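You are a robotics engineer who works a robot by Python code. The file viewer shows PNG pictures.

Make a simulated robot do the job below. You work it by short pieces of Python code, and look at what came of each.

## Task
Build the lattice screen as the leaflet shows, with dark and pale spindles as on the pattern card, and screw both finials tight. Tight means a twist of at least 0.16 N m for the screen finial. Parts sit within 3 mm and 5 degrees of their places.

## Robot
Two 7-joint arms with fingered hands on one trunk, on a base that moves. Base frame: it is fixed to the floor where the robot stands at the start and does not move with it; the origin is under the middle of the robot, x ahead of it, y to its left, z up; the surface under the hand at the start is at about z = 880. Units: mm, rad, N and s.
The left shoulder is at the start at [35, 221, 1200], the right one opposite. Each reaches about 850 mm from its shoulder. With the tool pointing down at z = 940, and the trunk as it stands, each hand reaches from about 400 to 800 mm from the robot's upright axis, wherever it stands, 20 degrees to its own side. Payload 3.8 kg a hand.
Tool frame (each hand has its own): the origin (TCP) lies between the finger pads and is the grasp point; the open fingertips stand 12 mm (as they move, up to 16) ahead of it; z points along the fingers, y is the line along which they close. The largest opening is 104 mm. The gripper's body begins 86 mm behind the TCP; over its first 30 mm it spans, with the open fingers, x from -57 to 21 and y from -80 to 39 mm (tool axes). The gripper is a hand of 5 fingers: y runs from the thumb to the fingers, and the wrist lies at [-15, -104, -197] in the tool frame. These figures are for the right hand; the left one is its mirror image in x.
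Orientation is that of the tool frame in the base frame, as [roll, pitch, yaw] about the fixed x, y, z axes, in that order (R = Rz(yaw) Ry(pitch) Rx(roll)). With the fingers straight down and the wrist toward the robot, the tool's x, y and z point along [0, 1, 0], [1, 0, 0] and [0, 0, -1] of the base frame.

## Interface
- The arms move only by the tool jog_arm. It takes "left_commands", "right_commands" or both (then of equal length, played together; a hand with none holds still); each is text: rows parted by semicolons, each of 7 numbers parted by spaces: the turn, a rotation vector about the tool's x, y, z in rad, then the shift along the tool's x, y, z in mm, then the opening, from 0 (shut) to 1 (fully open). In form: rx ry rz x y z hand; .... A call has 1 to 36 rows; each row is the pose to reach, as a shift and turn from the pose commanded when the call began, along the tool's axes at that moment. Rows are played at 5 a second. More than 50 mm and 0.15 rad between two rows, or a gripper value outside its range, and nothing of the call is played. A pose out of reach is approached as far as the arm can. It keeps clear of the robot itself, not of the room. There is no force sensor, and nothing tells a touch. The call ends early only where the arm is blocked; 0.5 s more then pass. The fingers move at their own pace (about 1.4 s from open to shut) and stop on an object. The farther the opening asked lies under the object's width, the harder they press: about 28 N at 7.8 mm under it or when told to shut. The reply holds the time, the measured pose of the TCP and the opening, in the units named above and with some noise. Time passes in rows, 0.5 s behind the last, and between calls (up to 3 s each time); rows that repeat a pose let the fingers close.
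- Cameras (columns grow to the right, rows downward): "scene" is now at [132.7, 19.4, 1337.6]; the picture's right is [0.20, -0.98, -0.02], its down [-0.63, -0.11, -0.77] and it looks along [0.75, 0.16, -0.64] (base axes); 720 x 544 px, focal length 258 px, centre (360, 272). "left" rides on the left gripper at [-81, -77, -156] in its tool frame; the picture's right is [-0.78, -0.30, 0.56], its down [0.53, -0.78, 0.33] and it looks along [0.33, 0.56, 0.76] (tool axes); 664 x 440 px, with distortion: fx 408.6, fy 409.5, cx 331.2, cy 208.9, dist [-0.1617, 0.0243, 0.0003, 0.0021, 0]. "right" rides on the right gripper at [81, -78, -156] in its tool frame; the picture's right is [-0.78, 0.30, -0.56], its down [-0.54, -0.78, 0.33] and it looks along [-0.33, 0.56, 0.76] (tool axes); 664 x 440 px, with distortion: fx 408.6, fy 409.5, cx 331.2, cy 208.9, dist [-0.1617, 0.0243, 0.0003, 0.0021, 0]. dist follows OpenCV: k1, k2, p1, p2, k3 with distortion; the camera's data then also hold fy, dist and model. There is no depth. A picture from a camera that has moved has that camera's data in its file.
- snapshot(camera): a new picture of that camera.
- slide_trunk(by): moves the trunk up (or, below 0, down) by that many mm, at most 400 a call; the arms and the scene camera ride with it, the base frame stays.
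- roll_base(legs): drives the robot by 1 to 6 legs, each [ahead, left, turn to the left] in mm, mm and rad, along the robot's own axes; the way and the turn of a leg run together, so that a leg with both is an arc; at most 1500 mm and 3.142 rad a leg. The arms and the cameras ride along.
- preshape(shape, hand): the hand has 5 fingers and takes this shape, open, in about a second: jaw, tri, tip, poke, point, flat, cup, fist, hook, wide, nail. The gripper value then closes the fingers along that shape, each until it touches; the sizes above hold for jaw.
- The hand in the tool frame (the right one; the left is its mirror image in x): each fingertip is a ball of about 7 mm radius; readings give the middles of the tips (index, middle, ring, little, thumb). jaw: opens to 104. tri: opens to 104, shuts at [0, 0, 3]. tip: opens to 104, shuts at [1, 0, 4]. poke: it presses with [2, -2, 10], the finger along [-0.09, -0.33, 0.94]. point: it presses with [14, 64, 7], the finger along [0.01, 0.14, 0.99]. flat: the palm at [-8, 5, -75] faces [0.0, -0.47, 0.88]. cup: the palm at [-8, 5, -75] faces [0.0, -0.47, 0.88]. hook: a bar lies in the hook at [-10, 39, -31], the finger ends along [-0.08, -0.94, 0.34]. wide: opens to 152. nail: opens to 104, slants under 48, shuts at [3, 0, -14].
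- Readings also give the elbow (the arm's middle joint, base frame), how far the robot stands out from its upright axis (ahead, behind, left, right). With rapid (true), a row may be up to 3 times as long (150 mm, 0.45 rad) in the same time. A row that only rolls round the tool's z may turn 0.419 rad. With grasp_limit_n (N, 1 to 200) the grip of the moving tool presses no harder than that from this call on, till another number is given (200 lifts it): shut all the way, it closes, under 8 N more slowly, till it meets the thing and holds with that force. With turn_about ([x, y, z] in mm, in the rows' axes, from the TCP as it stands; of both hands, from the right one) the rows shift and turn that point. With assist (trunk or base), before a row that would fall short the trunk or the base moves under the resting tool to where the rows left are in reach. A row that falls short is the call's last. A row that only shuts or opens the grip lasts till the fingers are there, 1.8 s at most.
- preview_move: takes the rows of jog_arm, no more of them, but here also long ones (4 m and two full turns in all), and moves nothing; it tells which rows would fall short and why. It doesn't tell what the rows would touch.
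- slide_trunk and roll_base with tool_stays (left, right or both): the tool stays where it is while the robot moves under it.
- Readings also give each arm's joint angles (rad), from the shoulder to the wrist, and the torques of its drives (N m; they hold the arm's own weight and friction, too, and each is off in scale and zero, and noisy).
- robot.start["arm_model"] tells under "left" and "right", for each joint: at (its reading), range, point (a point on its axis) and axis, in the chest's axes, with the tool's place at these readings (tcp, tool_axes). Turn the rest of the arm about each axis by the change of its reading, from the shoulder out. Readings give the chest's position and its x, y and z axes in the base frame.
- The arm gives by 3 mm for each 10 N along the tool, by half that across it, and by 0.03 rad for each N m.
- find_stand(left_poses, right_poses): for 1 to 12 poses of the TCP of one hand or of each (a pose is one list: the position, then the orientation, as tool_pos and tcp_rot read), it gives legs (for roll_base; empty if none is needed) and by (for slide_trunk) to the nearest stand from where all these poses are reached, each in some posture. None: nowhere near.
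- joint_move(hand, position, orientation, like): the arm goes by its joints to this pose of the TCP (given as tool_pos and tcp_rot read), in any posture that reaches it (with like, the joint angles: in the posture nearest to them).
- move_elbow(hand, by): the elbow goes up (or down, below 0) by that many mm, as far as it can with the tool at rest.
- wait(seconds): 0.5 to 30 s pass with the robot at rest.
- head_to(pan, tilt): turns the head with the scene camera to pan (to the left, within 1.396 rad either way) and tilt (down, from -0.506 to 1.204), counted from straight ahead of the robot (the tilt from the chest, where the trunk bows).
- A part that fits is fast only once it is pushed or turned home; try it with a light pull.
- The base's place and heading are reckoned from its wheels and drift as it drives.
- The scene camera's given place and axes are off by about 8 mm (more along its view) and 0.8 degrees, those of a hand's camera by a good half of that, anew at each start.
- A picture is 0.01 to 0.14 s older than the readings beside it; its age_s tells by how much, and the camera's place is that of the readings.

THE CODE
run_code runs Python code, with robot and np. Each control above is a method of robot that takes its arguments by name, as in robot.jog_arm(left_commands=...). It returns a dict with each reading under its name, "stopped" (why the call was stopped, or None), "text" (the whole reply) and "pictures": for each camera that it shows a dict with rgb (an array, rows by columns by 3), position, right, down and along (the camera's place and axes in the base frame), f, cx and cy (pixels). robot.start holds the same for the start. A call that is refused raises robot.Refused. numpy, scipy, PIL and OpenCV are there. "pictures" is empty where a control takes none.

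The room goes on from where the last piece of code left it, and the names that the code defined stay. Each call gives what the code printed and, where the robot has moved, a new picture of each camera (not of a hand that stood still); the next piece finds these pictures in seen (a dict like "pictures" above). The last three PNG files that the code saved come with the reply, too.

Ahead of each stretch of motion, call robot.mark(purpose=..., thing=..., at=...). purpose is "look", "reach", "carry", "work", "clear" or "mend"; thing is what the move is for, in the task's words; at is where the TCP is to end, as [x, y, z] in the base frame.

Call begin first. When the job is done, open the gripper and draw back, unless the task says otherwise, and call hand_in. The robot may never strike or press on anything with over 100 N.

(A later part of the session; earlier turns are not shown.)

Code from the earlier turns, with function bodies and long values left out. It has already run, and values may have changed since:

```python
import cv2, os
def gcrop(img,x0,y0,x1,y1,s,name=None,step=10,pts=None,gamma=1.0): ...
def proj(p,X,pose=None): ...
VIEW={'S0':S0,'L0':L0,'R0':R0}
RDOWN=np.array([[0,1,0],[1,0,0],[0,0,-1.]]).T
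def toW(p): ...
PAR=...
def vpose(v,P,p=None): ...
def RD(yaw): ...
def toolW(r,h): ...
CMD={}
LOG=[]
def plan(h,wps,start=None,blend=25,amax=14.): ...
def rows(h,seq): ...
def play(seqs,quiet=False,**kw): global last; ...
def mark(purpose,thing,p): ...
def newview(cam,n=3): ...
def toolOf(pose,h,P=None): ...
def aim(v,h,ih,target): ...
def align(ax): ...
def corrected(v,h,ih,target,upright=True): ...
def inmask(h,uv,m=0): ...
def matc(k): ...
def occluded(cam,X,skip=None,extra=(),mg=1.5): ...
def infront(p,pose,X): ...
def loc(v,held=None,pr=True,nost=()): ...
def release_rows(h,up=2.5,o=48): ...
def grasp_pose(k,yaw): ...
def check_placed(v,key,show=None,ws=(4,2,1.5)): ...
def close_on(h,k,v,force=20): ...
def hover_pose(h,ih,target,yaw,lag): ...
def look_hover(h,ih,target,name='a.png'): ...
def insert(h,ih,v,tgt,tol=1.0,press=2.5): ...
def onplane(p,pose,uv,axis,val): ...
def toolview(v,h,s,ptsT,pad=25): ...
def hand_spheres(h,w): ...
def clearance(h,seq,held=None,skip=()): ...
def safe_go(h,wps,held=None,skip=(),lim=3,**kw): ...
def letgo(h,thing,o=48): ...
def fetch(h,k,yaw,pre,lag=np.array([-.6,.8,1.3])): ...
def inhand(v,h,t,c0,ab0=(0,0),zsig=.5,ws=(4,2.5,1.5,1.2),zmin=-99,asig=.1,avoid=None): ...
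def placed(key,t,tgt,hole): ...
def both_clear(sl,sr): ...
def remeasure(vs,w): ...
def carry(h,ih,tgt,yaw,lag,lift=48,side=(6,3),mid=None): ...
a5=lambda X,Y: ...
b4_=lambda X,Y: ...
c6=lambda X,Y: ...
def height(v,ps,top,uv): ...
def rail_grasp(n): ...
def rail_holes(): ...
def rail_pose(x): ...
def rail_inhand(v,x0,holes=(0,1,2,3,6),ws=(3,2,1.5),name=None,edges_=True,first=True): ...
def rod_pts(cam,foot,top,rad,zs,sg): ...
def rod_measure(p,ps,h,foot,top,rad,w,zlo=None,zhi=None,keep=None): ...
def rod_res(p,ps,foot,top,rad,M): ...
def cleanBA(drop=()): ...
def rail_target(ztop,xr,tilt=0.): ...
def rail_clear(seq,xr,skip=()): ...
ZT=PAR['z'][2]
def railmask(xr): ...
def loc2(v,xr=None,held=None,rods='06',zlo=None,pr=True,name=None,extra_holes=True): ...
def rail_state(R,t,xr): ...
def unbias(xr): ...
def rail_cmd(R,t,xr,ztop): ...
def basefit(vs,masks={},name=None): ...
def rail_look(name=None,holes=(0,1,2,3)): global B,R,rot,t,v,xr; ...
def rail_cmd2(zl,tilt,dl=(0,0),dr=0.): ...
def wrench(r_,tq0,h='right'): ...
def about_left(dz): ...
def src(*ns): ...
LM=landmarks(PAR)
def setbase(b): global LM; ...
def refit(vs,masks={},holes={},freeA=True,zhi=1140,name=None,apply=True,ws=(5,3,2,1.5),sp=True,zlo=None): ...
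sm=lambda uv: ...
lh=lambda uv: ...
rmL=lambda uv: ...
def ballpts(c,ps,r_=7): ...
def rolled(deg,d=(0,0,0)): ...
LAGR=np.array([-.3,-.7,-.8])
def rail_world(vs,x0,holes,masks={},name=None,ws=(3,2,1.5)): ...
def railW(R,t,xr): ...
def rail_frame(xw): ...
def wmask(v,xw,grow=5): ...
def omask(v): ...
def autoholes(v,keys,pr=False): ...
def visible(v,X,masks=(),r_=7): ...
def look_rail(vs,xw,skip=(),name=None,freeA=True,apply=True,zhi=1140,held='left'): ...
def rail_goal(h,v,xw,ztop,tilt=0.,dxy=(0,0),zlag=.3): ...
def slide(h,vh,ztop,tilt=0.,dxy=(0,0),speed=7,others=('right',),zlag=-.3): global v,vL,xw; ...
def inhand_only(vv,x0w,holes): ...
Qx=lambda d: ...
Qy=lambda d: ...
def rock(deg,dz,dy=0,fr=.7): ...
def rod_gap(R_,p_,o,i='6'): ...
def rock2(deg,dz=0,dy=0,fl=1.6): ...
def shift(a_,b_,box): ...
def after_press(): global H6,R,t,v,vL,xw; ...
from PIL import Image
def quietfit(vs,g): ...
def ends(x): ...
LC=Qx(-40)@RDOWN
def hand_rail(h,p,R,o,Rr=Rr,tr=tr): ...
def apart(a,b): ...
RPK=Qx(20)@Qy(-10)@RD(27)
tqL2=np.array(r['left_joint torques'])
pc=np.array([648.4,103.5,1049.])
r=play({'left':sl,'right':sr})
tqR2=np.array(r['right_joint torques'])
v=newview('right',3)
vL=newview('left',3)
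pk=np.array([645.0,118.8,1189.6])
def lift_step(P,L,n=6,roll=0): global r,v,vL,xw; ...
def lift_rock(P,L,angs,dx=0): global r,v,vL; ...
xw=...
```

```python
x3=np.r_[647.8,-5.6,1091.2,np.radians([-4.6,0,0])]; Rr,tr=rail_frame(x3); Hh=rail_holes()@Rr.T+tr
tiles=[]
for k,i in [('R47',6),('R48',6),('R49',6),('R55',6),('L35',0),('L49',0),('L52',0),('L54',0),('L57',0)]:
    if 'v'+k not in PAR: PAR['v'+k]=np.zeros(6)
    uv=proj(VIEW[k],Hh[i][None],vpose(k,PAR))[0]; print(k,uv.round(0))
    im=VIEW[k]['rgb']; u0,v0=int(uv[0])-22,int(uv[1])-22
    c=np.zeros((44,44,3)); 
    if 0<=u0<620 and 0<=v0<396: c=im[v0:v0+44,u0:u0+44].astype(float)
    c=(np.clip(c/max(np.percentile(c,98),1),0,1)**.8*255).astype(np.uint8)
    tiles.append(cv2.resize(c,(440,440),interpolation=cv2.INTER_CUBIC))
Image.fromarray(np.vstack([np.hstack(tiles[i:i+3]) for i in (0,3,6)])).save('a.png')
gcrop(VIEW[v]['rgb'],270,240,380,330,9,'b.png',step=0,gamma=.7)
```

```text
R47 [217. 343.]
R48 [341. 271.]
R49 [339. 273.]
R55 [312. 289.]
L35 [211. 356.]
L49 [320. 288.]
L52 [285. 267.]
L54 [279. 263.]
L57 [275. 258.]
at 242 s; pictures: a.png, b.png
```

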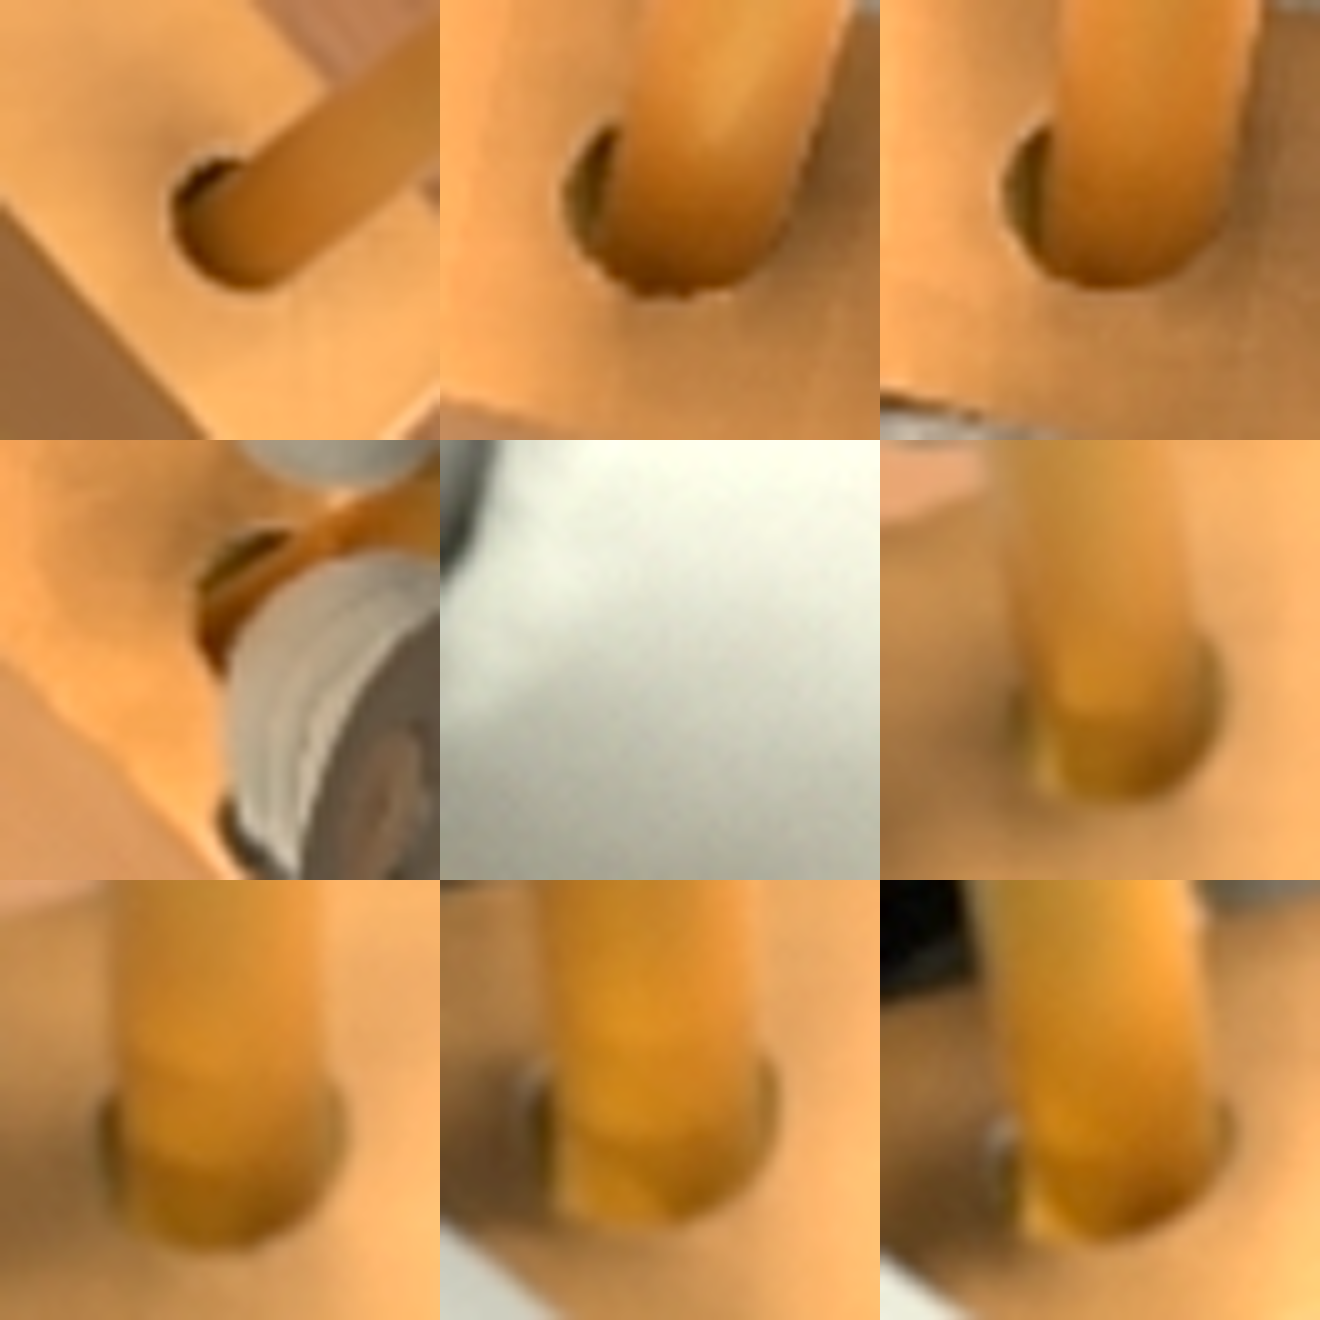

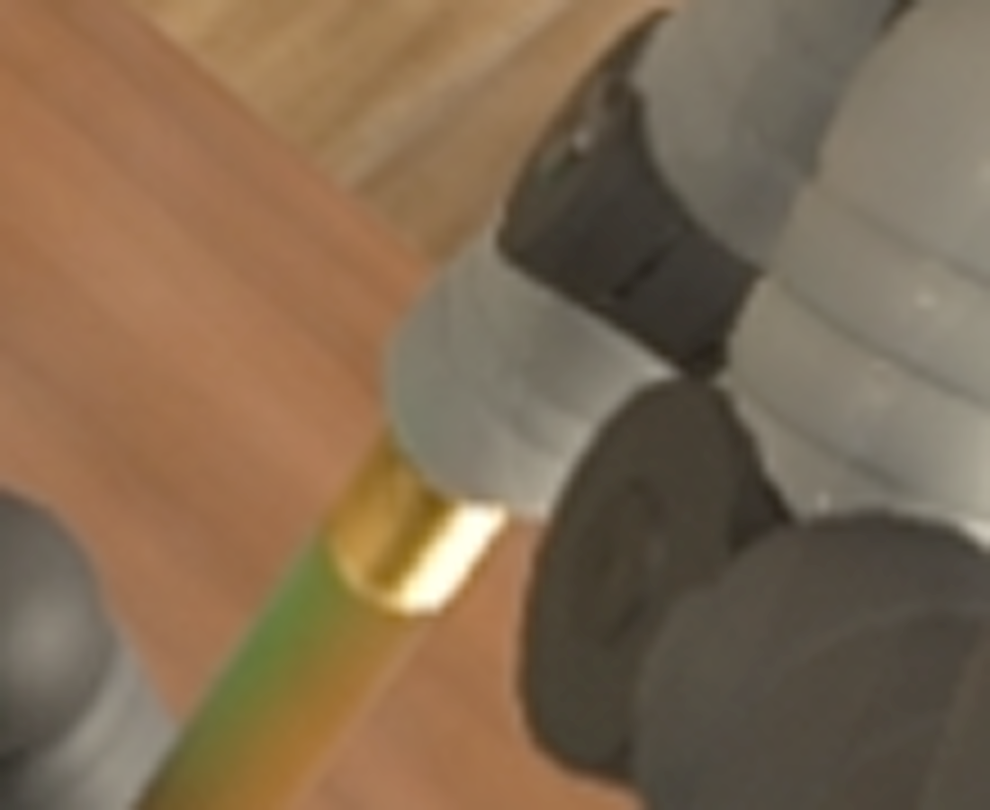

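```python
seq=[(pc+[0,0,5],Qy(-34)@LC,.08)]; clearance('left',tuple(seq*2))
lift_rock(28,24,[-23,-27,-31,-34,-34],dx=.5)
xw=look_rail([vL],np.r_[647.5,-5.6,1090.7,np.radians([-4.7,-1,0])] if r['left_tool_pos'][2]<1064 else np.r_[648,-5.6,1101,0,0,0],skip=(0,6),held=None,apply=False); print(ends(xw))
R,t=toolW(r,'right'); print('poke tip',R@np.array(r['right_fingertips'][0])+t)
gcrop(VIEW[v]['rgb'],200,240,380,420,5,'b.png',step=0,gamma=.7)
```

```text
clear [('b0', -8.5), ('other hand', 24.1), ((0, 1), 40.5), ((0, 2), 68.1)]
every row is in reach
left fingertips at the last pose, as n
left at [ 649.82  100.07 1058.2 ] err [ -3.47  -2.43 -16.51] rot [-0.03  2.15  0.32] w 8.3 q [ 0.84  0.74 -0.7   1.68  0.89 -0.48  0.71]
right at [ 646.01  119.42 1186.8 ] err [ 1.61 -0.38 25.2 ] rot [ 1.56 -0.97 -0.03] w 0.0 q [ 1.9   0.19 -1.55  1.15 -1.76  0.78 -2.39]
[[-4.9, 12.0, 4.0], [10.7, -3.5, -1.5]] [-1.3, -9.3, 1.9] [2.7, -2.9, 2.1]
hand exerts F [-1.56  0.31 36.72] M [ 0.3  -1.07 -0.08] sd [2.31 1.4  0.78 0.14 0.19 0.26]
hand exerts F [ 11.43  10.19 -46.82] M [0.44 0.05 0.47] sd [1.53 1.34 0.83 0.2  0.23 0.19]
base [647.19  -5.37] -90.11 change [-0.09  0.64] -0.05 sd [0.87 0.82] 0.13 | A [578.99  80.49] -90.19
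   L58 [-0.03  0.02 -0.03] [0.05 0.1  0.06] [('0', 22, 0.14), ('6', 49, 0.45)]
   holes {'L58': ([], [2, 3, 4])}
['L58'] rail top [ 644.81   -5.74 1090.9 ] rot [-4.74 -1.36 -0.23] sd [0.24 0.24 0.14] [0.09 0.15 0.14] 
   mouths: left [  -1.28   -2.46 -120.97] right [ -2.55  -1.58 -99.84] hole px [ 0.1 -0.  -0.2  0.   0.1 -0. ]
   left tool [ 651.08  101.53 1057.67] -cmd [ -2.21  -0.97 -17.04] rot-cmd [-0.13  2.16  0.36]
top z L 1080.3 R 1101.5 tilt -4.74 roll -1.36 yaw -0.23 centre [644.81  -5.74]
poke tip [ 642.66  121.44 1184.6 ]
at 243 s; pictures: scene, left, b.png
```

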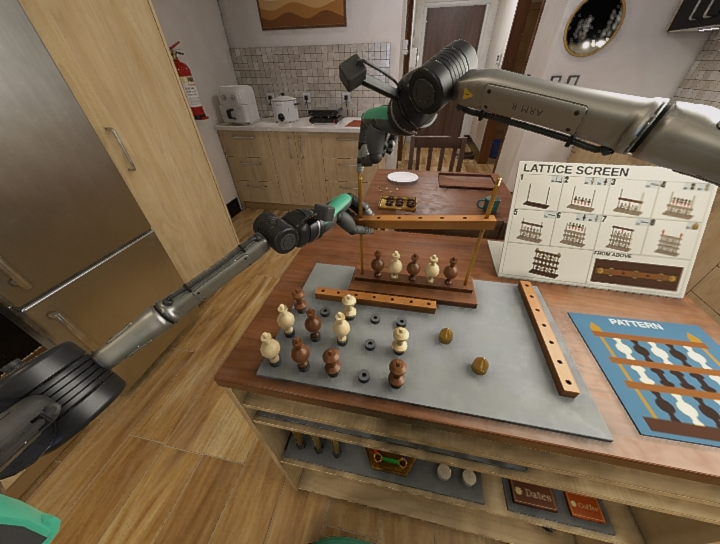

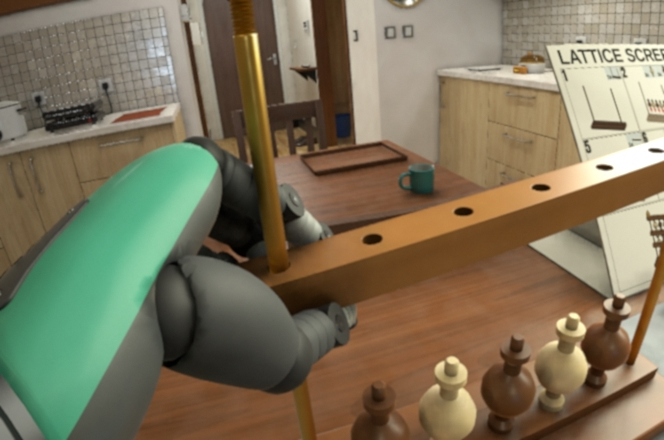

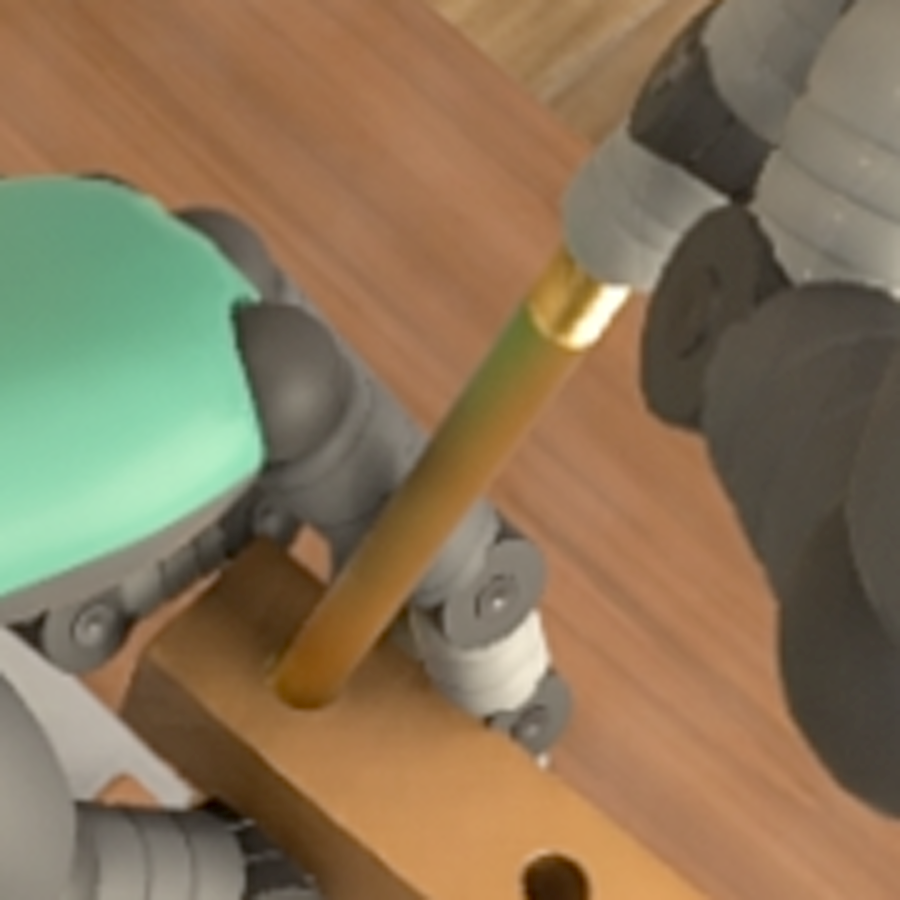

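```python
def lift_seq(P,steps):
    """steps: (dx,dy,L,roll)"""
    global r,v,vL
    pr=pk-[0,0,P]; d=np.array([0,0,-10.])
    sl=[(pc+[dx,dy,L]+Qy(a)@d-d,Qy(a)@LC,0) for dx,dy,L,a in steps]
    r=play({'left':sl,'right':[(pr,RPK,0)]})
    print(r['left_fingertips'][:2],r['left_fingertips'][4],r['right_fingertips'][0]); wrench(r,tqL2,'left'); wrench(r,tqR2,'right')
    R,t=toolW(r,'right'); print('poke tip',R@np.array(r['right_fingertips'][0])+t)
    v=newview('right',2); vL=newview('left',3)
lift_seq(28,[(.5,0,23,-28),(.5,0,22,-21),(.3,-1,22,-14),(0,-2,23,-8),(0,-4,24,-4),(0,-6,25,-3),(0,-7,26,-3),(0,-7,26,-3)])
xw=look_rail([vL],np.r_[647.5,-5.6,1090.7,np.radians([-4.7,0,0])] if r['left_tool_pos'][2]<1064 else np.r_[648,-5.6,1101,0,0,0],skip=(0,6),held=None,apply=False); print(ends(xw))
```

```text
left at [ 647.24   98.92 1059.4 ] err [ -0.48   3.42 -15.61] rot [-0.16  0.61  1.48] w 5.8 q [ 1.1   0.64 -0.75  1.48  1.16 -1.    0.8 ]
right at [ 647.23  119.27 1187.4 ] err [ 2.83 -0.53 25.8 ] rot [ 1.43 -1.1   0.02] w 0.0 q [ 1.9   0.2  -1.55  1.15 -1.77  0.78 -2.39]
[[-5.8, 14.0, 3.4], [11.3, 0.8, -0.4]] [6.0, -11.7, 1.4] [2.5, 0.6, 3.1]
hand exerts F [ -2.99 -12.52  37.88] M [ 0.43 -0.16 -0.12] sd [1.57 1.02 0.82 0.19 0.22 0.2 ]
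hand exerts F [ 11.58  15.57 -46.73] M [0.23 0.1  0.33] sd [1.54 1.34 0.83 0.2  0.23 0.19]
poke tip [ 647.22  122.76 1185.37]
base [648.15  -6.77] -89.88 change [ 0.96 -1.4 ] 0.24 sd [0.87 0.91] 0.12 | A [578.86  79.38] -90.23
   L59 [-0.02  0.   -0.  ] [-0.15  0.07 -0.09] [('6', 61, 0.12)]
   holes {'L59': (['A6'], [1, 2, 3, 4])}
['L59'] rail top [ 648.17   -7.29 1089.71] rot [-4.93  0.5  -0.29] sd [0.1  0.16 0.19] [0.15 0.15 0.08] 
   mouths: left [   0.44   -2.71 -122.58] right [  -0.77   -1.76 -100.6 ] hole px [ 0.3 -0.1 -0.   0.6 -0.4 -0.1  0.1 -0.2]
   left tool [ 647.48   97.52 1058.31] -cmd [ -0.25   2.02 -16.7 ] rot-cmd [-0.15  0.48  1.51]
top z L 1078.7 R 1100.7 tilt -4.93 roll 0.50 yaw -0.29 centre [648.17  -7.29]
at 245 s; pictures: scene, left
```

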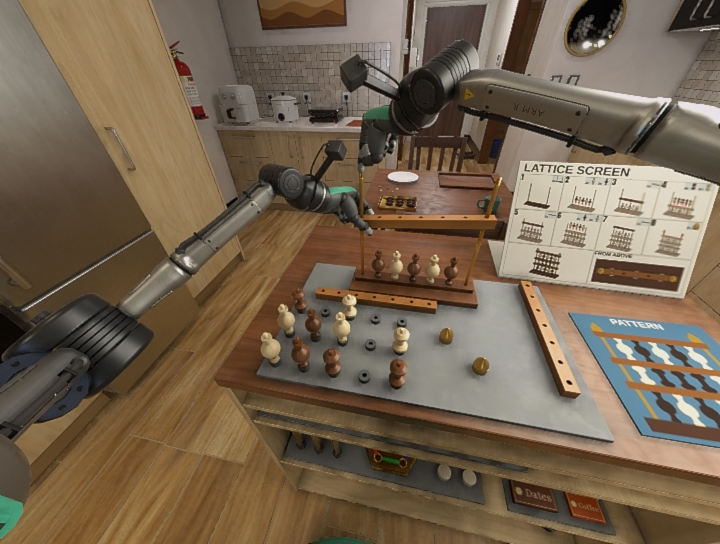

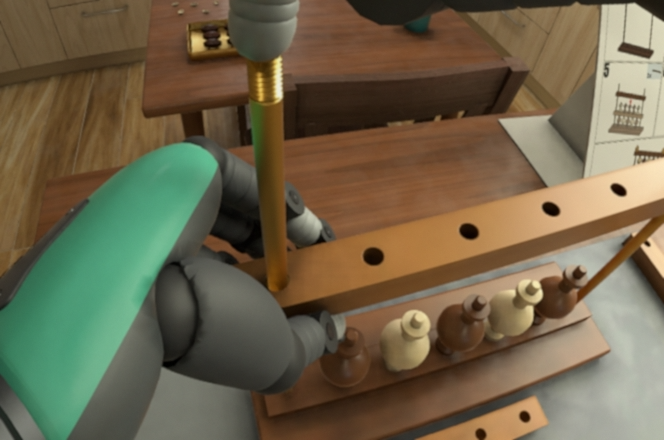

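```python
lift_seq(23,[(.5,-7,20,-2),(.8,-7,13,-1),(1,-7,8,0),(1,-7.5,6,0),(1,-8,6,0),(1,-8,6,0),(1,-8,8,0),(1,-8,10,0),(1,-8,12,0),(1,-8,14,0),(1,-8,16,0),(1,-8,17,0)])
xw=look_rail([vL],np.r_[647.8,-6.5,1090.7 if r['left_tool_pos'][2]<1062 else 1094,np.radians([-4.7 if r['left_tool_pos'][2]<1062 else -3.3,0,0])],skip=(0,6),held=None,apply=False); print(ends(xw))
```

```text
left at [ 646.92   97.54 1059.  ] err [-1.28  3.04 -7.  ] rot [-0.17  0.24  0.81] w 5.6 q [ 1.12  0.63 -0.77  1.44  1.19 -1.03  0.79]
right at [ 647.71  118.56 1185.6 ] err [ 3.31 -1.24 19.  ] rot [ 0.97 -0.84 -0.33] w 0.0 q [ 1.9   0.19 -1.56  1.14 -1.77  0.78 -2.39]
[[-6.5, 11.7, 3.7], [11.0, -0.1, -0.4]] [5.1, -7.8, 1.5] [2.5, 0.6, 3.1]
hand exerts F [ 2.05 -8.57 27.72] M [ 0.25 -0.18 -0.29] sd [1.54 1.   0.82 0.19 0.22 0.2 ]
hand exerts F [  5.11  10.35 -34.33] M [0.17 0.05 0.2 ] sd [1.54 1.34 0.83 0.2  0.23 0.19]
poke tip [ 647.71  122.02 1183.55]
base [647.53  -7.33] -90.09 change [-0.62 -0.56] -0.21 sd [0.86 0.89] 0.12 | A [578.22  79.9 ] -90.33
   L60 [ 0.02  0.01 -0.01] [-0.   -0.26 -0.21] [('6', 63, 0.07)]
   holes {'L60': (['A5', 'A6'], [1, 2, 3, 4])}
['L60'] rail top [ 648.08   -8.04 1089.24] rot [-4.98  1.11 -0.42] sd [0.1  0.16 0.2 ] [0.15 0.17 0.07] 
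   mouths: left [   0.98   -2.93 -123.19] right [  -0.67   -1.96 -100.93] hole px [ 0.2 -0.   0.1  0.4 -0.4 -0.1  0.  -0.2]
   left tool [ 646.52   96.53 1056.67] -cmd [-1.68  2.03 -9.33] rot-cmd [-0.2   0.31  0.9 ]
top z L 1078.1 R 1100.4 tilt -4.98 roll 1.11 yaw -0.42 centre [648.08  -8.04]
at 247 s; pictures: scene
```

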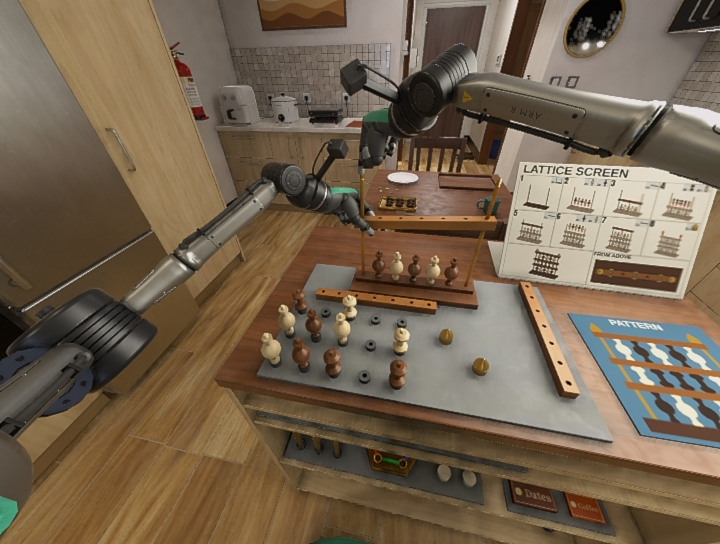

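```python
for i in list(range(73,80))+list(range(86,len(LOG))):
    c,r_=LOG[i]; ca=np.array(r_['chest axes'])
    print(i,r_['clock'],'chest',r_['chest position'],'bow %.2f'%np.degrees(np.arcsin(-ca[0,2])),r_['robot x, y, heading'],'dzL %.1f dzR %.1f'%(toW(np.array(r_['left_tool_pos']))[2]-c['left'][1][2],toW(np.array(r_['right_tool_pos']))[2]-c['right'][1][2]),'tqL',r_['left_joint torques'][:4],r_['left_joint torques'][5],'tqR',r_['right_joint torques'][:4],r_['right_joint torques'][5])
```

```text
73 161.5 chest [98.7, -145.8, 1202.0] bow 5.14 [102.0, -143.1, 0.358] dzL -0.8 dzR -0.3 tqL [18.98, 0.51, 6.95, 0.51] 0.79 tqR [19.5, -1.96, 9.66, -1.38] -0.97
74 162.8 chest [99.0, -145.8, 1202.0] bow 5.16 [102.0, -143.1, 0.359] dzL -1.0 dzR -1.1 tqL [18.74, 0.81, 7.71, 1.47] 0.7 tqR [21.25, -1.27, 10.7, -1.58] -0.79
75 164.3 chest [100.2, -146.7, 1200.6] bow 5.16 [102.0, -143.1, 0.358] dzL -1.0 dzR -1.2 tqL [17.74, 0.63, 7.61, 0.62] 0.3 tqR [20.98, -2.12, 10.61, -1.43] -0.88
76 165.3 chest [97.1, -146.5, 1202.3] bow 5.04 [102.0, -143.1, 0.359] dzL 10.5 dzR 0.7 tqL [6.92, -0.53, 0.53, -0.04] -1.45 tqR [19.79, -0.84, 9.88, -1.17] -1.01
77 169.7 chest [98.4, -147.6, 1206.4] bow 4.93 [102.0, -143.1, 0.358] dzL 0.8 dzR -1.3 tqL [15.53, 0.48, 5.96, 0.78] -0.29 tqR [21.72, -0.53, 10.48, -0.72] -0.88
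78 171.6 chest [98.4, -147.5, 1206.4] bow 4.93 [102.0, -143.1, 0.359] dzL 0.8 dzR -2.1 tqL [15.6, 0.62, 5.81, 0.42] -0.4 tqR [21.61, 0.59, 11.04, -0.91] -0.86
79 173.1 chest [95.6, -147.2, 1206.0] bow 4.83 [102.0, -143.1, 0.358] dzL 1.0 dzR 8.8 tqL [17.09, -0.17, 6.11, 1.06] -0.49 tqR [9.03, 0.65, 2.93, -1.78] 0.82
86 184.2 chest [98.0, -147.8, 1205.3] bow 4.91 [102.0, -143.1, 0.358] dzL 1.2 dzR -0.2 tqL [16.13, 0.27, 6.0, 0.43] -0.04 tqR [22.88, 0.28, 10.07, -0.78] -0.91
87 186.1 chest [94.6, -147.9, 1205.7] bow 4.75 [102.0, -143.2, 0.358] dzL 1.2 dzR 19.1 tqL [17.43, 0.07, 6.33, 1.89] -0.92 tqR [-0.69, -1.55, -3.53, -0.19] 1.55
88 187.8 chest [93.7, -147.4, 1204.9] bow 4.79 [101.9, -143.1, 0.359] dzL 1.4 dzR 19.8 tqL [17.32, -4.41, 6.89, 3.64] 0.73 tqR [-0.41, -3.29, -2.13, -0.78] 1.22
89 190.3 chest [94.9, -148.1, 1204.9] bow 4.82 [102.0, -143.1, 0.359] dzL 0.3 dzR 19.9 tqL [17.47, -0.36, 6.79, 1.97] 0.09 tqR [-1.09, -2.24, -3.2, 0.53] 2.1
90 193.0 chest [91.8, -147.2, 1205.8] bow 4.73 [102.0, -143.1, 0.358] dzL 3.2 dzR 25.2 tqL [14.75, -3.77, 5.56, 3.11] 0.62 tqR [-6.96, -2.87, -7.0, 1.29] 2.85
91 194.7 chest [92.1, -146.9, 1205.7] bow 4.75 [102.0, -143.1, 0.358] dzL 3.2 dzR 27.2 tqL [14.91, -3.63, 5.53, 2.81] 0.89 tqR [-9.04, -2.12, -6.97, 1.78] 3.1
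92 212.4 chest [93.5, -147.2, 1205.0] bow 4.75 [102.0, -143.1, 0.359] dzL 0.3 dzR 24.3 tqL [17.71, -0.4, 6.83, 1.0] 0.55 tqR [-5.23, -0.57, -5.0, 0.01] 2.41
93 216.1 chest [92.6, -146.7, 1206.3] bow 4.66 [102.0, -143.1, 0.359] dzL 1.0 dzR 24.3 tqL [16.72, 1.65, 7.05, 2.93] 0.91 tqR [-4.88, -0.67, -5.52, 0.35] 2.29
94 218.1 chest [92.7, -146.6, 1206.3] bow 4.67 [102.0, -143.1, 0.359] dzL -0.4 dzR 24.3 tqL [17.78, 1.62, 7.45, 3.14] 0.94 tqR [-4.63, -0.79, -5.35, -0.15] 2.28
95 219.5 chest [95.3, -148.5, 1207.2] bow 4.74 [102.0, -143.2, 0.358] dzL -7.5 dzR 23.7 tqL [27.41, 2.61, 15.05, 5.55] 3.55 tqR [-6.47, -6.97, -5.35, 2.49] 1.86
96 221.0 chest [92.5, -147.9, 1206.0] bow 4.61 [102.0, -143.1, 0.359] dzL 15.2 dzR 22.9 tqL [8.22, 0.82, 0.21, 0.23] -1.57 tqR [-3.89, -1.79, -4.91, 1.35] 2.55
97 222.5 chest [92.4, -149.2, 1206.8] bow 4.59 [102.0, -143.2, 0.358] dzL 13.8 dzR 29.8 tqL [7.98, 6.44, 1.13, -0.97] -3.27 tqR [-12.3, -0.58, -9.7, 0.28] 3.43
98 231.8 chest [97.1, -146.8, 1204.3] bow 4.94 [102.0, -143.1, 0.358] dzL -0.8 dzR 0.2 tqL [16.43, 2.46, 7.17, 2.82] 0.88 tqR [23.4, 2.38, 9.44, -1.69] -0.81
99 235.1 chest [97.5, -146.7, 1204.2] bow 4.96 [102.0, -143.1, 0.358] dzL -1.0 dzR 0.7 tqL [17.05, 1.22, 7.04, 3.04] 0.71 tqR [23.29, 1.69, 9.5, -1.87] -0.84
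100 237.2 chest [97.3, -146.7, 1204.2] bow 4.95 [102.0, -143.1, 0.358] dzL -12.5 dzR 12.3 tqL [30.34, 3.33, 18.54, 5.68] 5.05 tqR [8.09, 0.03, 0.57, 0.29] 1.66
101 238.7 chest [98.4, -146.8, 1206.2] bow 4.97 [102.0, -143.1, 0.358] dzL -19.0 dzR 19.7 tqL [37.18, 0.48, 22.45, 9.03] 6.54 tqR [0.14, -3.9, -3.91, 1.34] 3.13
102 240.2 chest [98.7, -146.8, 1206.2] bow 4.99 [102.0, -143.1, 0.358] dzL -21.7 dzR 24.5 tqL [40.66, 1.18, 23.64, 10.1] 6.3 tqR [-7.05, -3.48, -7.94, 2.4] 4.11
103 242.0 chest [98.3, -146.6, 1206.3] bow 4.97 [102.0, -143.1, 0.358] dzL -21.5 dzR 25.7 tqL [40.56, 0.61, 27.78, 12.4] 9.52 tqR [-8.14, -4.35, -9.28, 2.19] 4.51
104 243.0 chest [97.7, -145.4, 1205.6] bow 4.92 [101.9, -143.1, 0.359] dzL -16.5 dzR 25.2 tqL [38.33, 0.34, 24.72, 14.53] 9.46 tqR [-8.56, -3.59, -8.83, 1.45] 4.17
105 244.7 chest [97.2, -144.3, 1204.1] bow 4.97 [101.9, -143.0, 0.359] dzL -15.6 dzR 25.8 tqL [39.63, -8.16, 21.5, 16.26] 7.6 tqR [-8.49, -7.46, -8.07, 2.73] 3.62
106 247.3 chest [96.6, -145.7, 1206.5] bow 4.86 [101.9, -143.1, 0.359] dzL -7.0 dzR 19.0 tqL [33.99, -4.8, 18.42, 11.43] 6.19 tqR [0.09, -5.37, -3.31, 2.44] 2.68
at 247 s; pictures: none, as the robot has not moved
```

```python
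tiles=[]
for k in ['L52','L53','L54','L55','L56','L57','L58','L59','L60']:
    if 'v'+k not in PAR: PAR['v'+k]=np.zeros(6)
    uv=proj(VIEW[k],(Hh[0]-[0,0,1.2])[None],vpose(k,PAR))[0]
    im=VIEW[k]['rgb']; u0,v0=int(uv[0])-22,int(uv[1])-22
    c=im[v0:v0+44,u0:u0+44].astype(float)
    c=(np.clip(c/max(np.percentile(c,90),1)*.85,0,1)**1.1*255).astype(np.uint8)
    tiles.append(cv2.resize(c,(440,440),interpolation=cv2.INTER_CUBIC))
Image.fromarray(np.vstack([np.hstack(tiles[i:i+3]) for i in (0,3,6)])).save('a.png')
Image.fromarray(VIEW[vL]['rgb']).resize((1328,880),Image.LANCZOS).save('b.png')
```

```text
at 247 s; pictures: a.png, b.png
```

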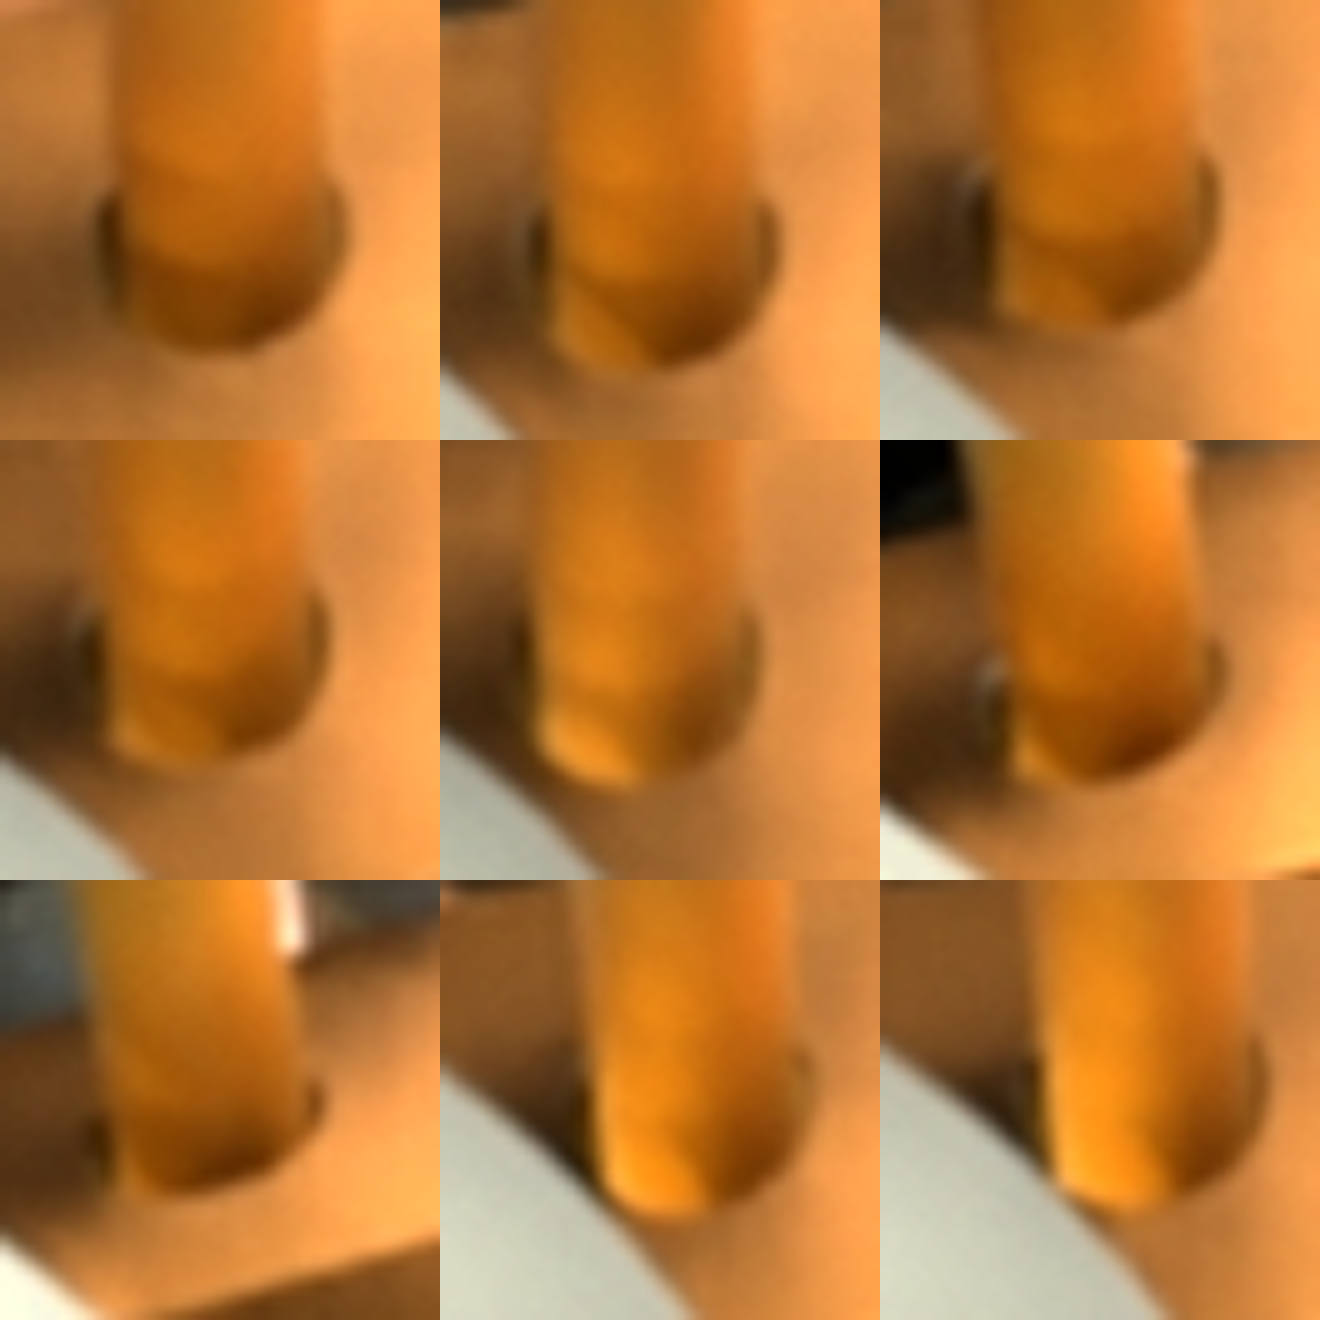

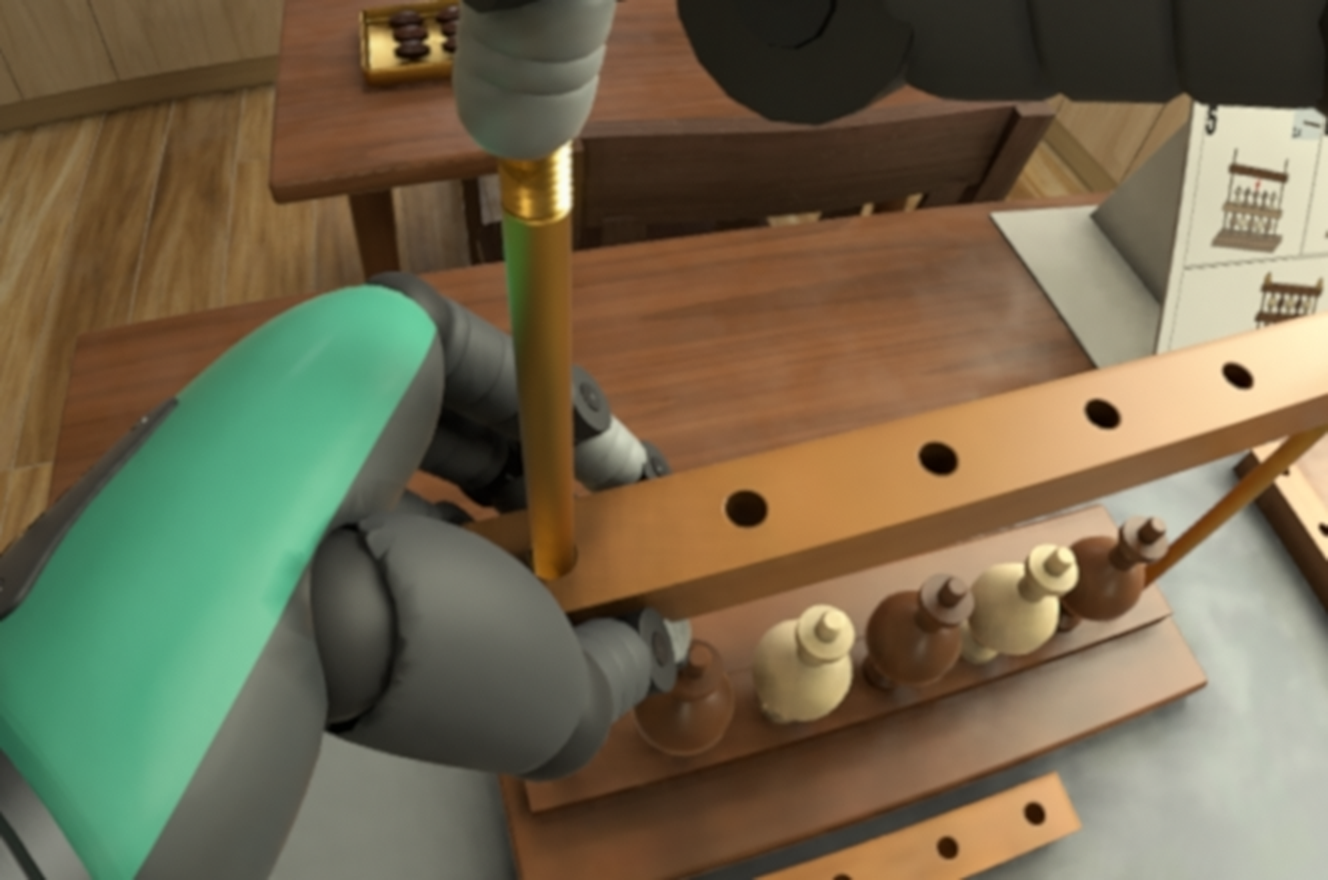

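```python
def poke_spheres():
    S=hand_spheres('right',0); body=S[(S[:,2]<=-85)&(S[:,3]>=12)]
    def chain(P,rs,n=4): 
        P=np.array(P,float); return np.vstack([np.c_[np.linspace(P[i],P[i+1],n),np.linspace(rs[i],rs[i+1],n)] for i in range(len(P)-1)])
    idx=chain([(2.3,.8,3.2),(3.5,10,-12.5),(5.5,21,-33.5),(9,23,-85)],[7,8,9,11])
    mid=chain([(-9,23,-85),(-9,24,-34),(-8.5,2,-27),(-8.5,-3.6,-42.6)],[11,9,8,7])
    ring=chain([(-27,23,-85),(-27,21,-41),(-26,0,-38),(-25,-8,-50)],[10,8,8,7]); lit=chain([(-43,20,-88),(-41,18,-52),(-39,-2,-46),(-38,-8,-56)],[9,8,8,7])
    th=chain([(9.7,1,-39.4),(8,-22,-32),(3,-36,-52),(0,-36,-72)],[8,10,14,19])
    return np.vstack([idx,mid,ring,lit,th,body])
PS=poke_spheres()
for k in ['R65','R66']:
    print(k,VIEW[k]['read']['right_fingertips'])
def rodgap2(R_,tipW,rod,dz=0):
    t_=tipW-R_@np.array([2.3,.8,3.2]); X=PS[:,:3]@R_.T+t_-[0,0,dz]
    d=np.hypot(np.linalg.norm(X[:,:2]-rod[:2],axis=1),np.maximum(X[:,2]-ZT,0))-4-PS[:,3]; k=np.argsort(d)[:3]
    return [(PS[j,:3].round(0).tolist(),d[j].round(1).item()) for j in k]
rod=LM['t6']
for tx,py,yw in [(20,-10,27),(16,-10,27),(16,-6,27),(16,-13,10),(14,-13,0),(20,-6,27)]:
    Rk=Qx(tx)@Qy(py)@RD(yw); f=Rk@np.array([6.7,22.2,-88.2]); f/=np.linalg.norm(f)
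    print((tx,py,yw),'tip->MCP',f.round(2))
    for off in [(6,-10.5),(0,-12),(-6,-10.5)]:
        tw=np.r_[rod[:2]+off,1102.4+7]; print('    ',off,rodgap2(Rk,tw,rod,55))
```

```text
R65 [[0.6, 5.3, 3.6], [-8.5, -3.6, -42.6], [-25.1, -8.2, -49.6], [-37.7, -8.0, -56.2], [9.7, 1.0, -39.4]]
R66 [[2.9, 1.4, 2.9], [-8.8, -4.5, -47.5], [-25.2, -7.5, -54.9], [-36.4, -7.4, -63.1], [6.9, -3.1, -40.6]]
(20, -10, 27) tip->MCP [ 0.01 -0.17  0.99]
     (6, -10.5) [([2.0, 1.0, 3.0], 1.1), ([3.0, 4.0, -2.0], 1.9), ([3.0, 7.0, -7.0], 2.7)]
     (0, -12) [([2.0, 1.0, 3.0], 1.0), ([3.0, 4.0, -2.0], 1.0), ([3.0, 7.0, -7.0], 1.3)]
     (-6, -10.5) [([4.0, 10.0, -12.0], -0.6), ([4.0, 10.0, -12.0], -0.6), ([4.0, 14.0, -20.0], -0.6)]
(16, -10, 27) tip->MCP [ 0.01 -0.1   0.99]
     (6, -10.5) [([2.0, 1.0, 3.0], 1.1), ([3.0, 4.0, -2.0], 1.5), ([3.0, 7.0, -7.0], 2.1)]
     (0, -12) [([3.0, 7.0, -7.0], 0.5), ([4.0, 10.0, -12.0], 0.5), ([4.0, 10.0, -12.0], 0.5)]
     (-6, -10.5) [([5.0, 17.0, -26.0], -2.6), ([6.0, 21.0, -34.0], -2.5), ([6.0, 21.0, -34.0], -2.5)]
(16, -6, 27) tip->MCP [ 0.08 -0.1   0.99]
     (6, -10.5) [([2.0, 1.0, 3.0], 1.1), ([3.0, 4.0, -2.0], 1.7), ([3.0, 7.0, -7.0], 2.6)]
     (0, -12) [([3.0, 7.0, -7.0], 0.6), ([3.0, 4.0, -2.0], 0.7), ([4.0, 10.0, -12.0], 0.9)]
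     (-6, -10.5) [([4.0, 14.0, -20.0], -2.3), ([5.0, 17.0, -26.0], -2.1), ([4.0, 10.0, -12.0], -2.0)]
(16, -13, 10) tip->MCP [ 0.   -0.16  0.99]
     (6, -10.5) [([2.0, 1.0, 3.0], 1.1), ([3.0, 4.0, -2.0], 2.3), ([3.0, 7.0, -7.0], 3.5)]
     (0, -12) [([2.0, 1.0, 3.0], 1.0), ([3.0, 4.0, -2.0], 1.5), ([3.0, 7.0, -7.0], 2.2)]
     (-6, -10.5) [([3.0, 7.0, -7.0], 0.5), ([4.0, 10.0, -12.0], 0.6), ([4.0, 10.0, -12.0], 0.6)]
(14, -13, 0) tip->MCP [ 0.02 -0.17  0.99]
     (6, -10.5) [([2.0, 1.0, 3.0], 1.1), ([10.0, 1.0, -39.0], 1.8), ([3.0, 4.0, -2.0], 2.6)]
     (0, -12) [([2.0, 1.0, 3.0], 1.0), ([3.0, 4.0, -2.0], 1.8), ([3.0, 7.0, -7.0], 2.8)]
     (-6, -10.5) [([3.0, 4.0, -2.0], 0.9), ([3.0, 7.0, -7.0], 1.1), ([2.0, 1.0, 3.0], 1.1)]
(20, -6, 27) tip->MCP [ 0.08 -0.17  0.98]
     (6, -10.5) [([2.0, 1.0, 3.0], 1.1), ([3.0, 4.0, -2.0], 2.0), ([3.0, 7.0, -7.0], 3.2)]
     (0, -12) [([2.0, 1.0, 3.0], 1.0), ([3.0, 4.0, -2.0], 1.1), ([3.0, 7.0, -7.0], 1.4)]
     (-6, -10.5) [([4.0, 10.0, -12.0], -0.8), ([4.0, 10.0, -12.0], -0.8), ([4.0, 14.0, -20.0], -0.6)]
at 247 s; pictures: none, as the robot has not moved
```

```python
RPO=Qx(13)@Qy(-9)@RD(25); tipk=np.array([2.5,.7,3.1]); rod=np.r_[648.3,-134.6,0]
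def tcp_for(tipW,R_): return np.array(tipW,float)-R_@tipk
hov=tcp_for([rod[0]+7,rod[1]-15,1102.4+7+11],RPO)-LAGR
LE33=Qx(-33)@RDOWN; pL=np.array([648.3,120.,1073.5])
sl=[(np.array([648.1,96.5,1061.5]),LC,0),(np.array([648.,98.5,1058.]),LC,0)]; sl+=[(sl[-1][0],LC,46/104)]*4
sl+=plan('left',[(pL,LE33,46,7)],start=(LC,sl[-1][0],46/104))
sr=[(CMD['right'][1],RPK,0)]+plan('right',[(pk+[0,0,2],RPK,0,10),(pk+[0,-6,24],RPK,0,20),((648,-90,1222),RPO,0,42),((hov[0]+1,hov[1]-10,1205),RPO,0,35),(hov+[0,-3,25],RPO,0,26),(hov,RPO,0,12)])
print(len(sl),len(sr)); both_clear(sl,sr)
for p,R,o in sr[8:]: print(p.round(0),rodgap2(R,p+R@tipk,np.r_[rod[:2],0])[0])
print(robot.preview_move(right_commands=rows('right',sr+[(hov-[0,0,65],RPO,0)]))['text'][:80])
```

```text
12 18
hands apart [ 15.  18.  17.  18.  23.  41.  72. 107. 139. 172. 198. 222. 238. 236. 229. 225. 223. 221.]
[ 647.  -24. 1219.] ([-39.0, -2.0, -46.0], 85.9)
[ 648.  -65. 1221.] ([-39.0, -2.0, -46.0], 69.1)
[ 649. -101. 1219.] ([2.0, 1.0, 3.0], 40.1)
[ 653. -133. 1212.] ([2.0, 1.0, 3.0], 17.8)
[ 656. -156. 1200.] ([2.0, 1.0, 3.0], 14.0)
[ 656. -159. 1180.] ([2.0, 1.0, 3.0], 11.6)
[ 656. -156. 1156.] ([2.0, 1.0, 3.0], 8.7)
[ 656. -154. 1143.] ([2.0, 1.0, 3.0], 7.2)
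[ 656. -153. 1132.] ([2.0, 1.0, 3.0], 5.9)
[ 656. -152. 1124.] ([2.0, 1.0, 3.0], 5.1)
every row is in reach
right fingertips at the last pose, as now bent (base frame
at 247 s; pictures: scene
```

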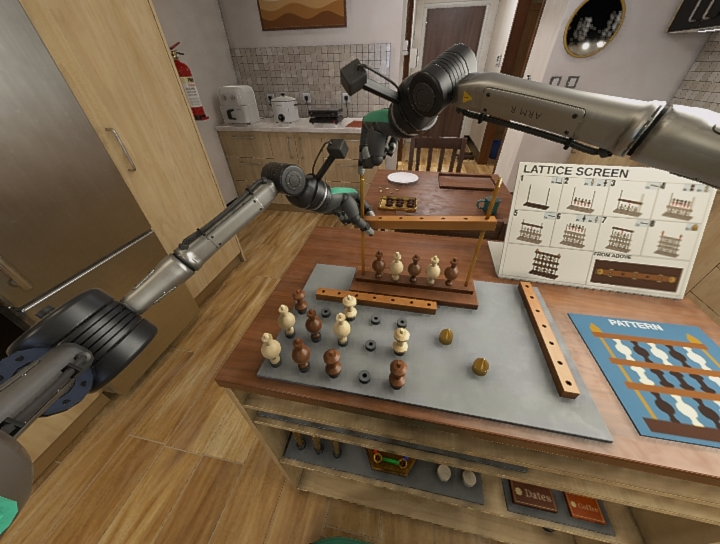

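```python
mark('mend','jammed rail: fingertip to the high end, pinch at the low end',hov)
r=play({'left':sl,'right':sr}); tqR=np.array(r['right_joint torques']); tqL=np.array(r['left_joint torques'])
v=newview('right',3); vL=newview('left',3)
xw=look_rail([v,vL],np.r_[648,-6.3,1091,np.radians([-4.6,0,0])],skip=(0,6),held=None); print(ends(xw))
R,t=toolOf(vpose(v,PAR),'right'); tip=R@np.array(r['right_fingertips'][0])+t; print(r['right_fingertips'][0],'tip - rod',tip-LM['t6'],tip)
Rr,tr=rail_frame(xw); print('tip in rail frame',(tip-tr)@Rr)
gcrop(VIEW[v]['rgb'],260,220,400,350,8,'a.png',step=0,gamma=.7)
```

```text
left at [ 647.33  119.24 1072.5 ] err [-0.97 -0.76 -1.  ] rot [0.11 0.41 0.23] w 46.6 q [ 1.21  0.64 -0.79  1.43  1.17 -1.15  0.75]
right at [ 655.06 -153.34 1124.5 ] err [-0.47 -1.24  0.83] rot [ 0.18  0.16 -0.19] w 0.0 q [ 1.79  0.79 -1.51  1.4  -1.57  0.85 -2.87]
base [648.88  -6.78] -90.21 change [1.34 0.55] -0.12 sd [0.64 0.61] 0.07 | A [578.73  80.54] -90.16
   R74 [ 0.01 -0.   -0.04] [-0.27  0.11 -0.41] [('0', 66, 0.12), ('6', 89, 0.36)]
   L61 [0.02 0.01 0.01] [ 0.06 -0.34  0.2 ] [('6', 42, 0.04)]
   holes {'R74': (['A5', 'A6'], [2, 3, 4, 5]), 'L61': (['A4', 'A5', 'A6'], [1, 2, 3, 4])}
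['R74', 'L61'] rail top [ 648.67   -6.59 1090.78] rot [-4.14  0.86  0.02] sd [0.04 0.05 0.06] [0.08 0.12 0.04] 
   mouths: left [  -0.62   -1.58 -119.79] right [  -0.4    -0.92 -101.29] hole px [ 0.   0.2 -0.1  0.1 -0.1 -0.2  0.  -0.2  0.2 -0.4  0.1 -0.3 -0.2 -0.1 -0.5 -0. ]
   right tool [ 657.17 -151.56 1123.  ] -cmd [ 1.64  0.54 -0.67] rot-cmd [ 0.4   0.01 -0.12]
   left tool [ 647.88  118.96 1072.48] -cmd [-0.42 -1.04 -1.02] rot-cmd [0.06 0.31 0.33]
top z L 1081.5 R 1100.0 tilt -4.14 roll 0.86 yaw 0.02 centre [648.67  -6.59]
[2.9, -0.1, 2.6] tip - rod [  7.88 -13.7  -60.47] [ 656.29 -148.4  1120.9 ]
tip in rail frame [-143.6     7.73  -19.91]
at 251 s; pictures: scene, right, left, a.png
```

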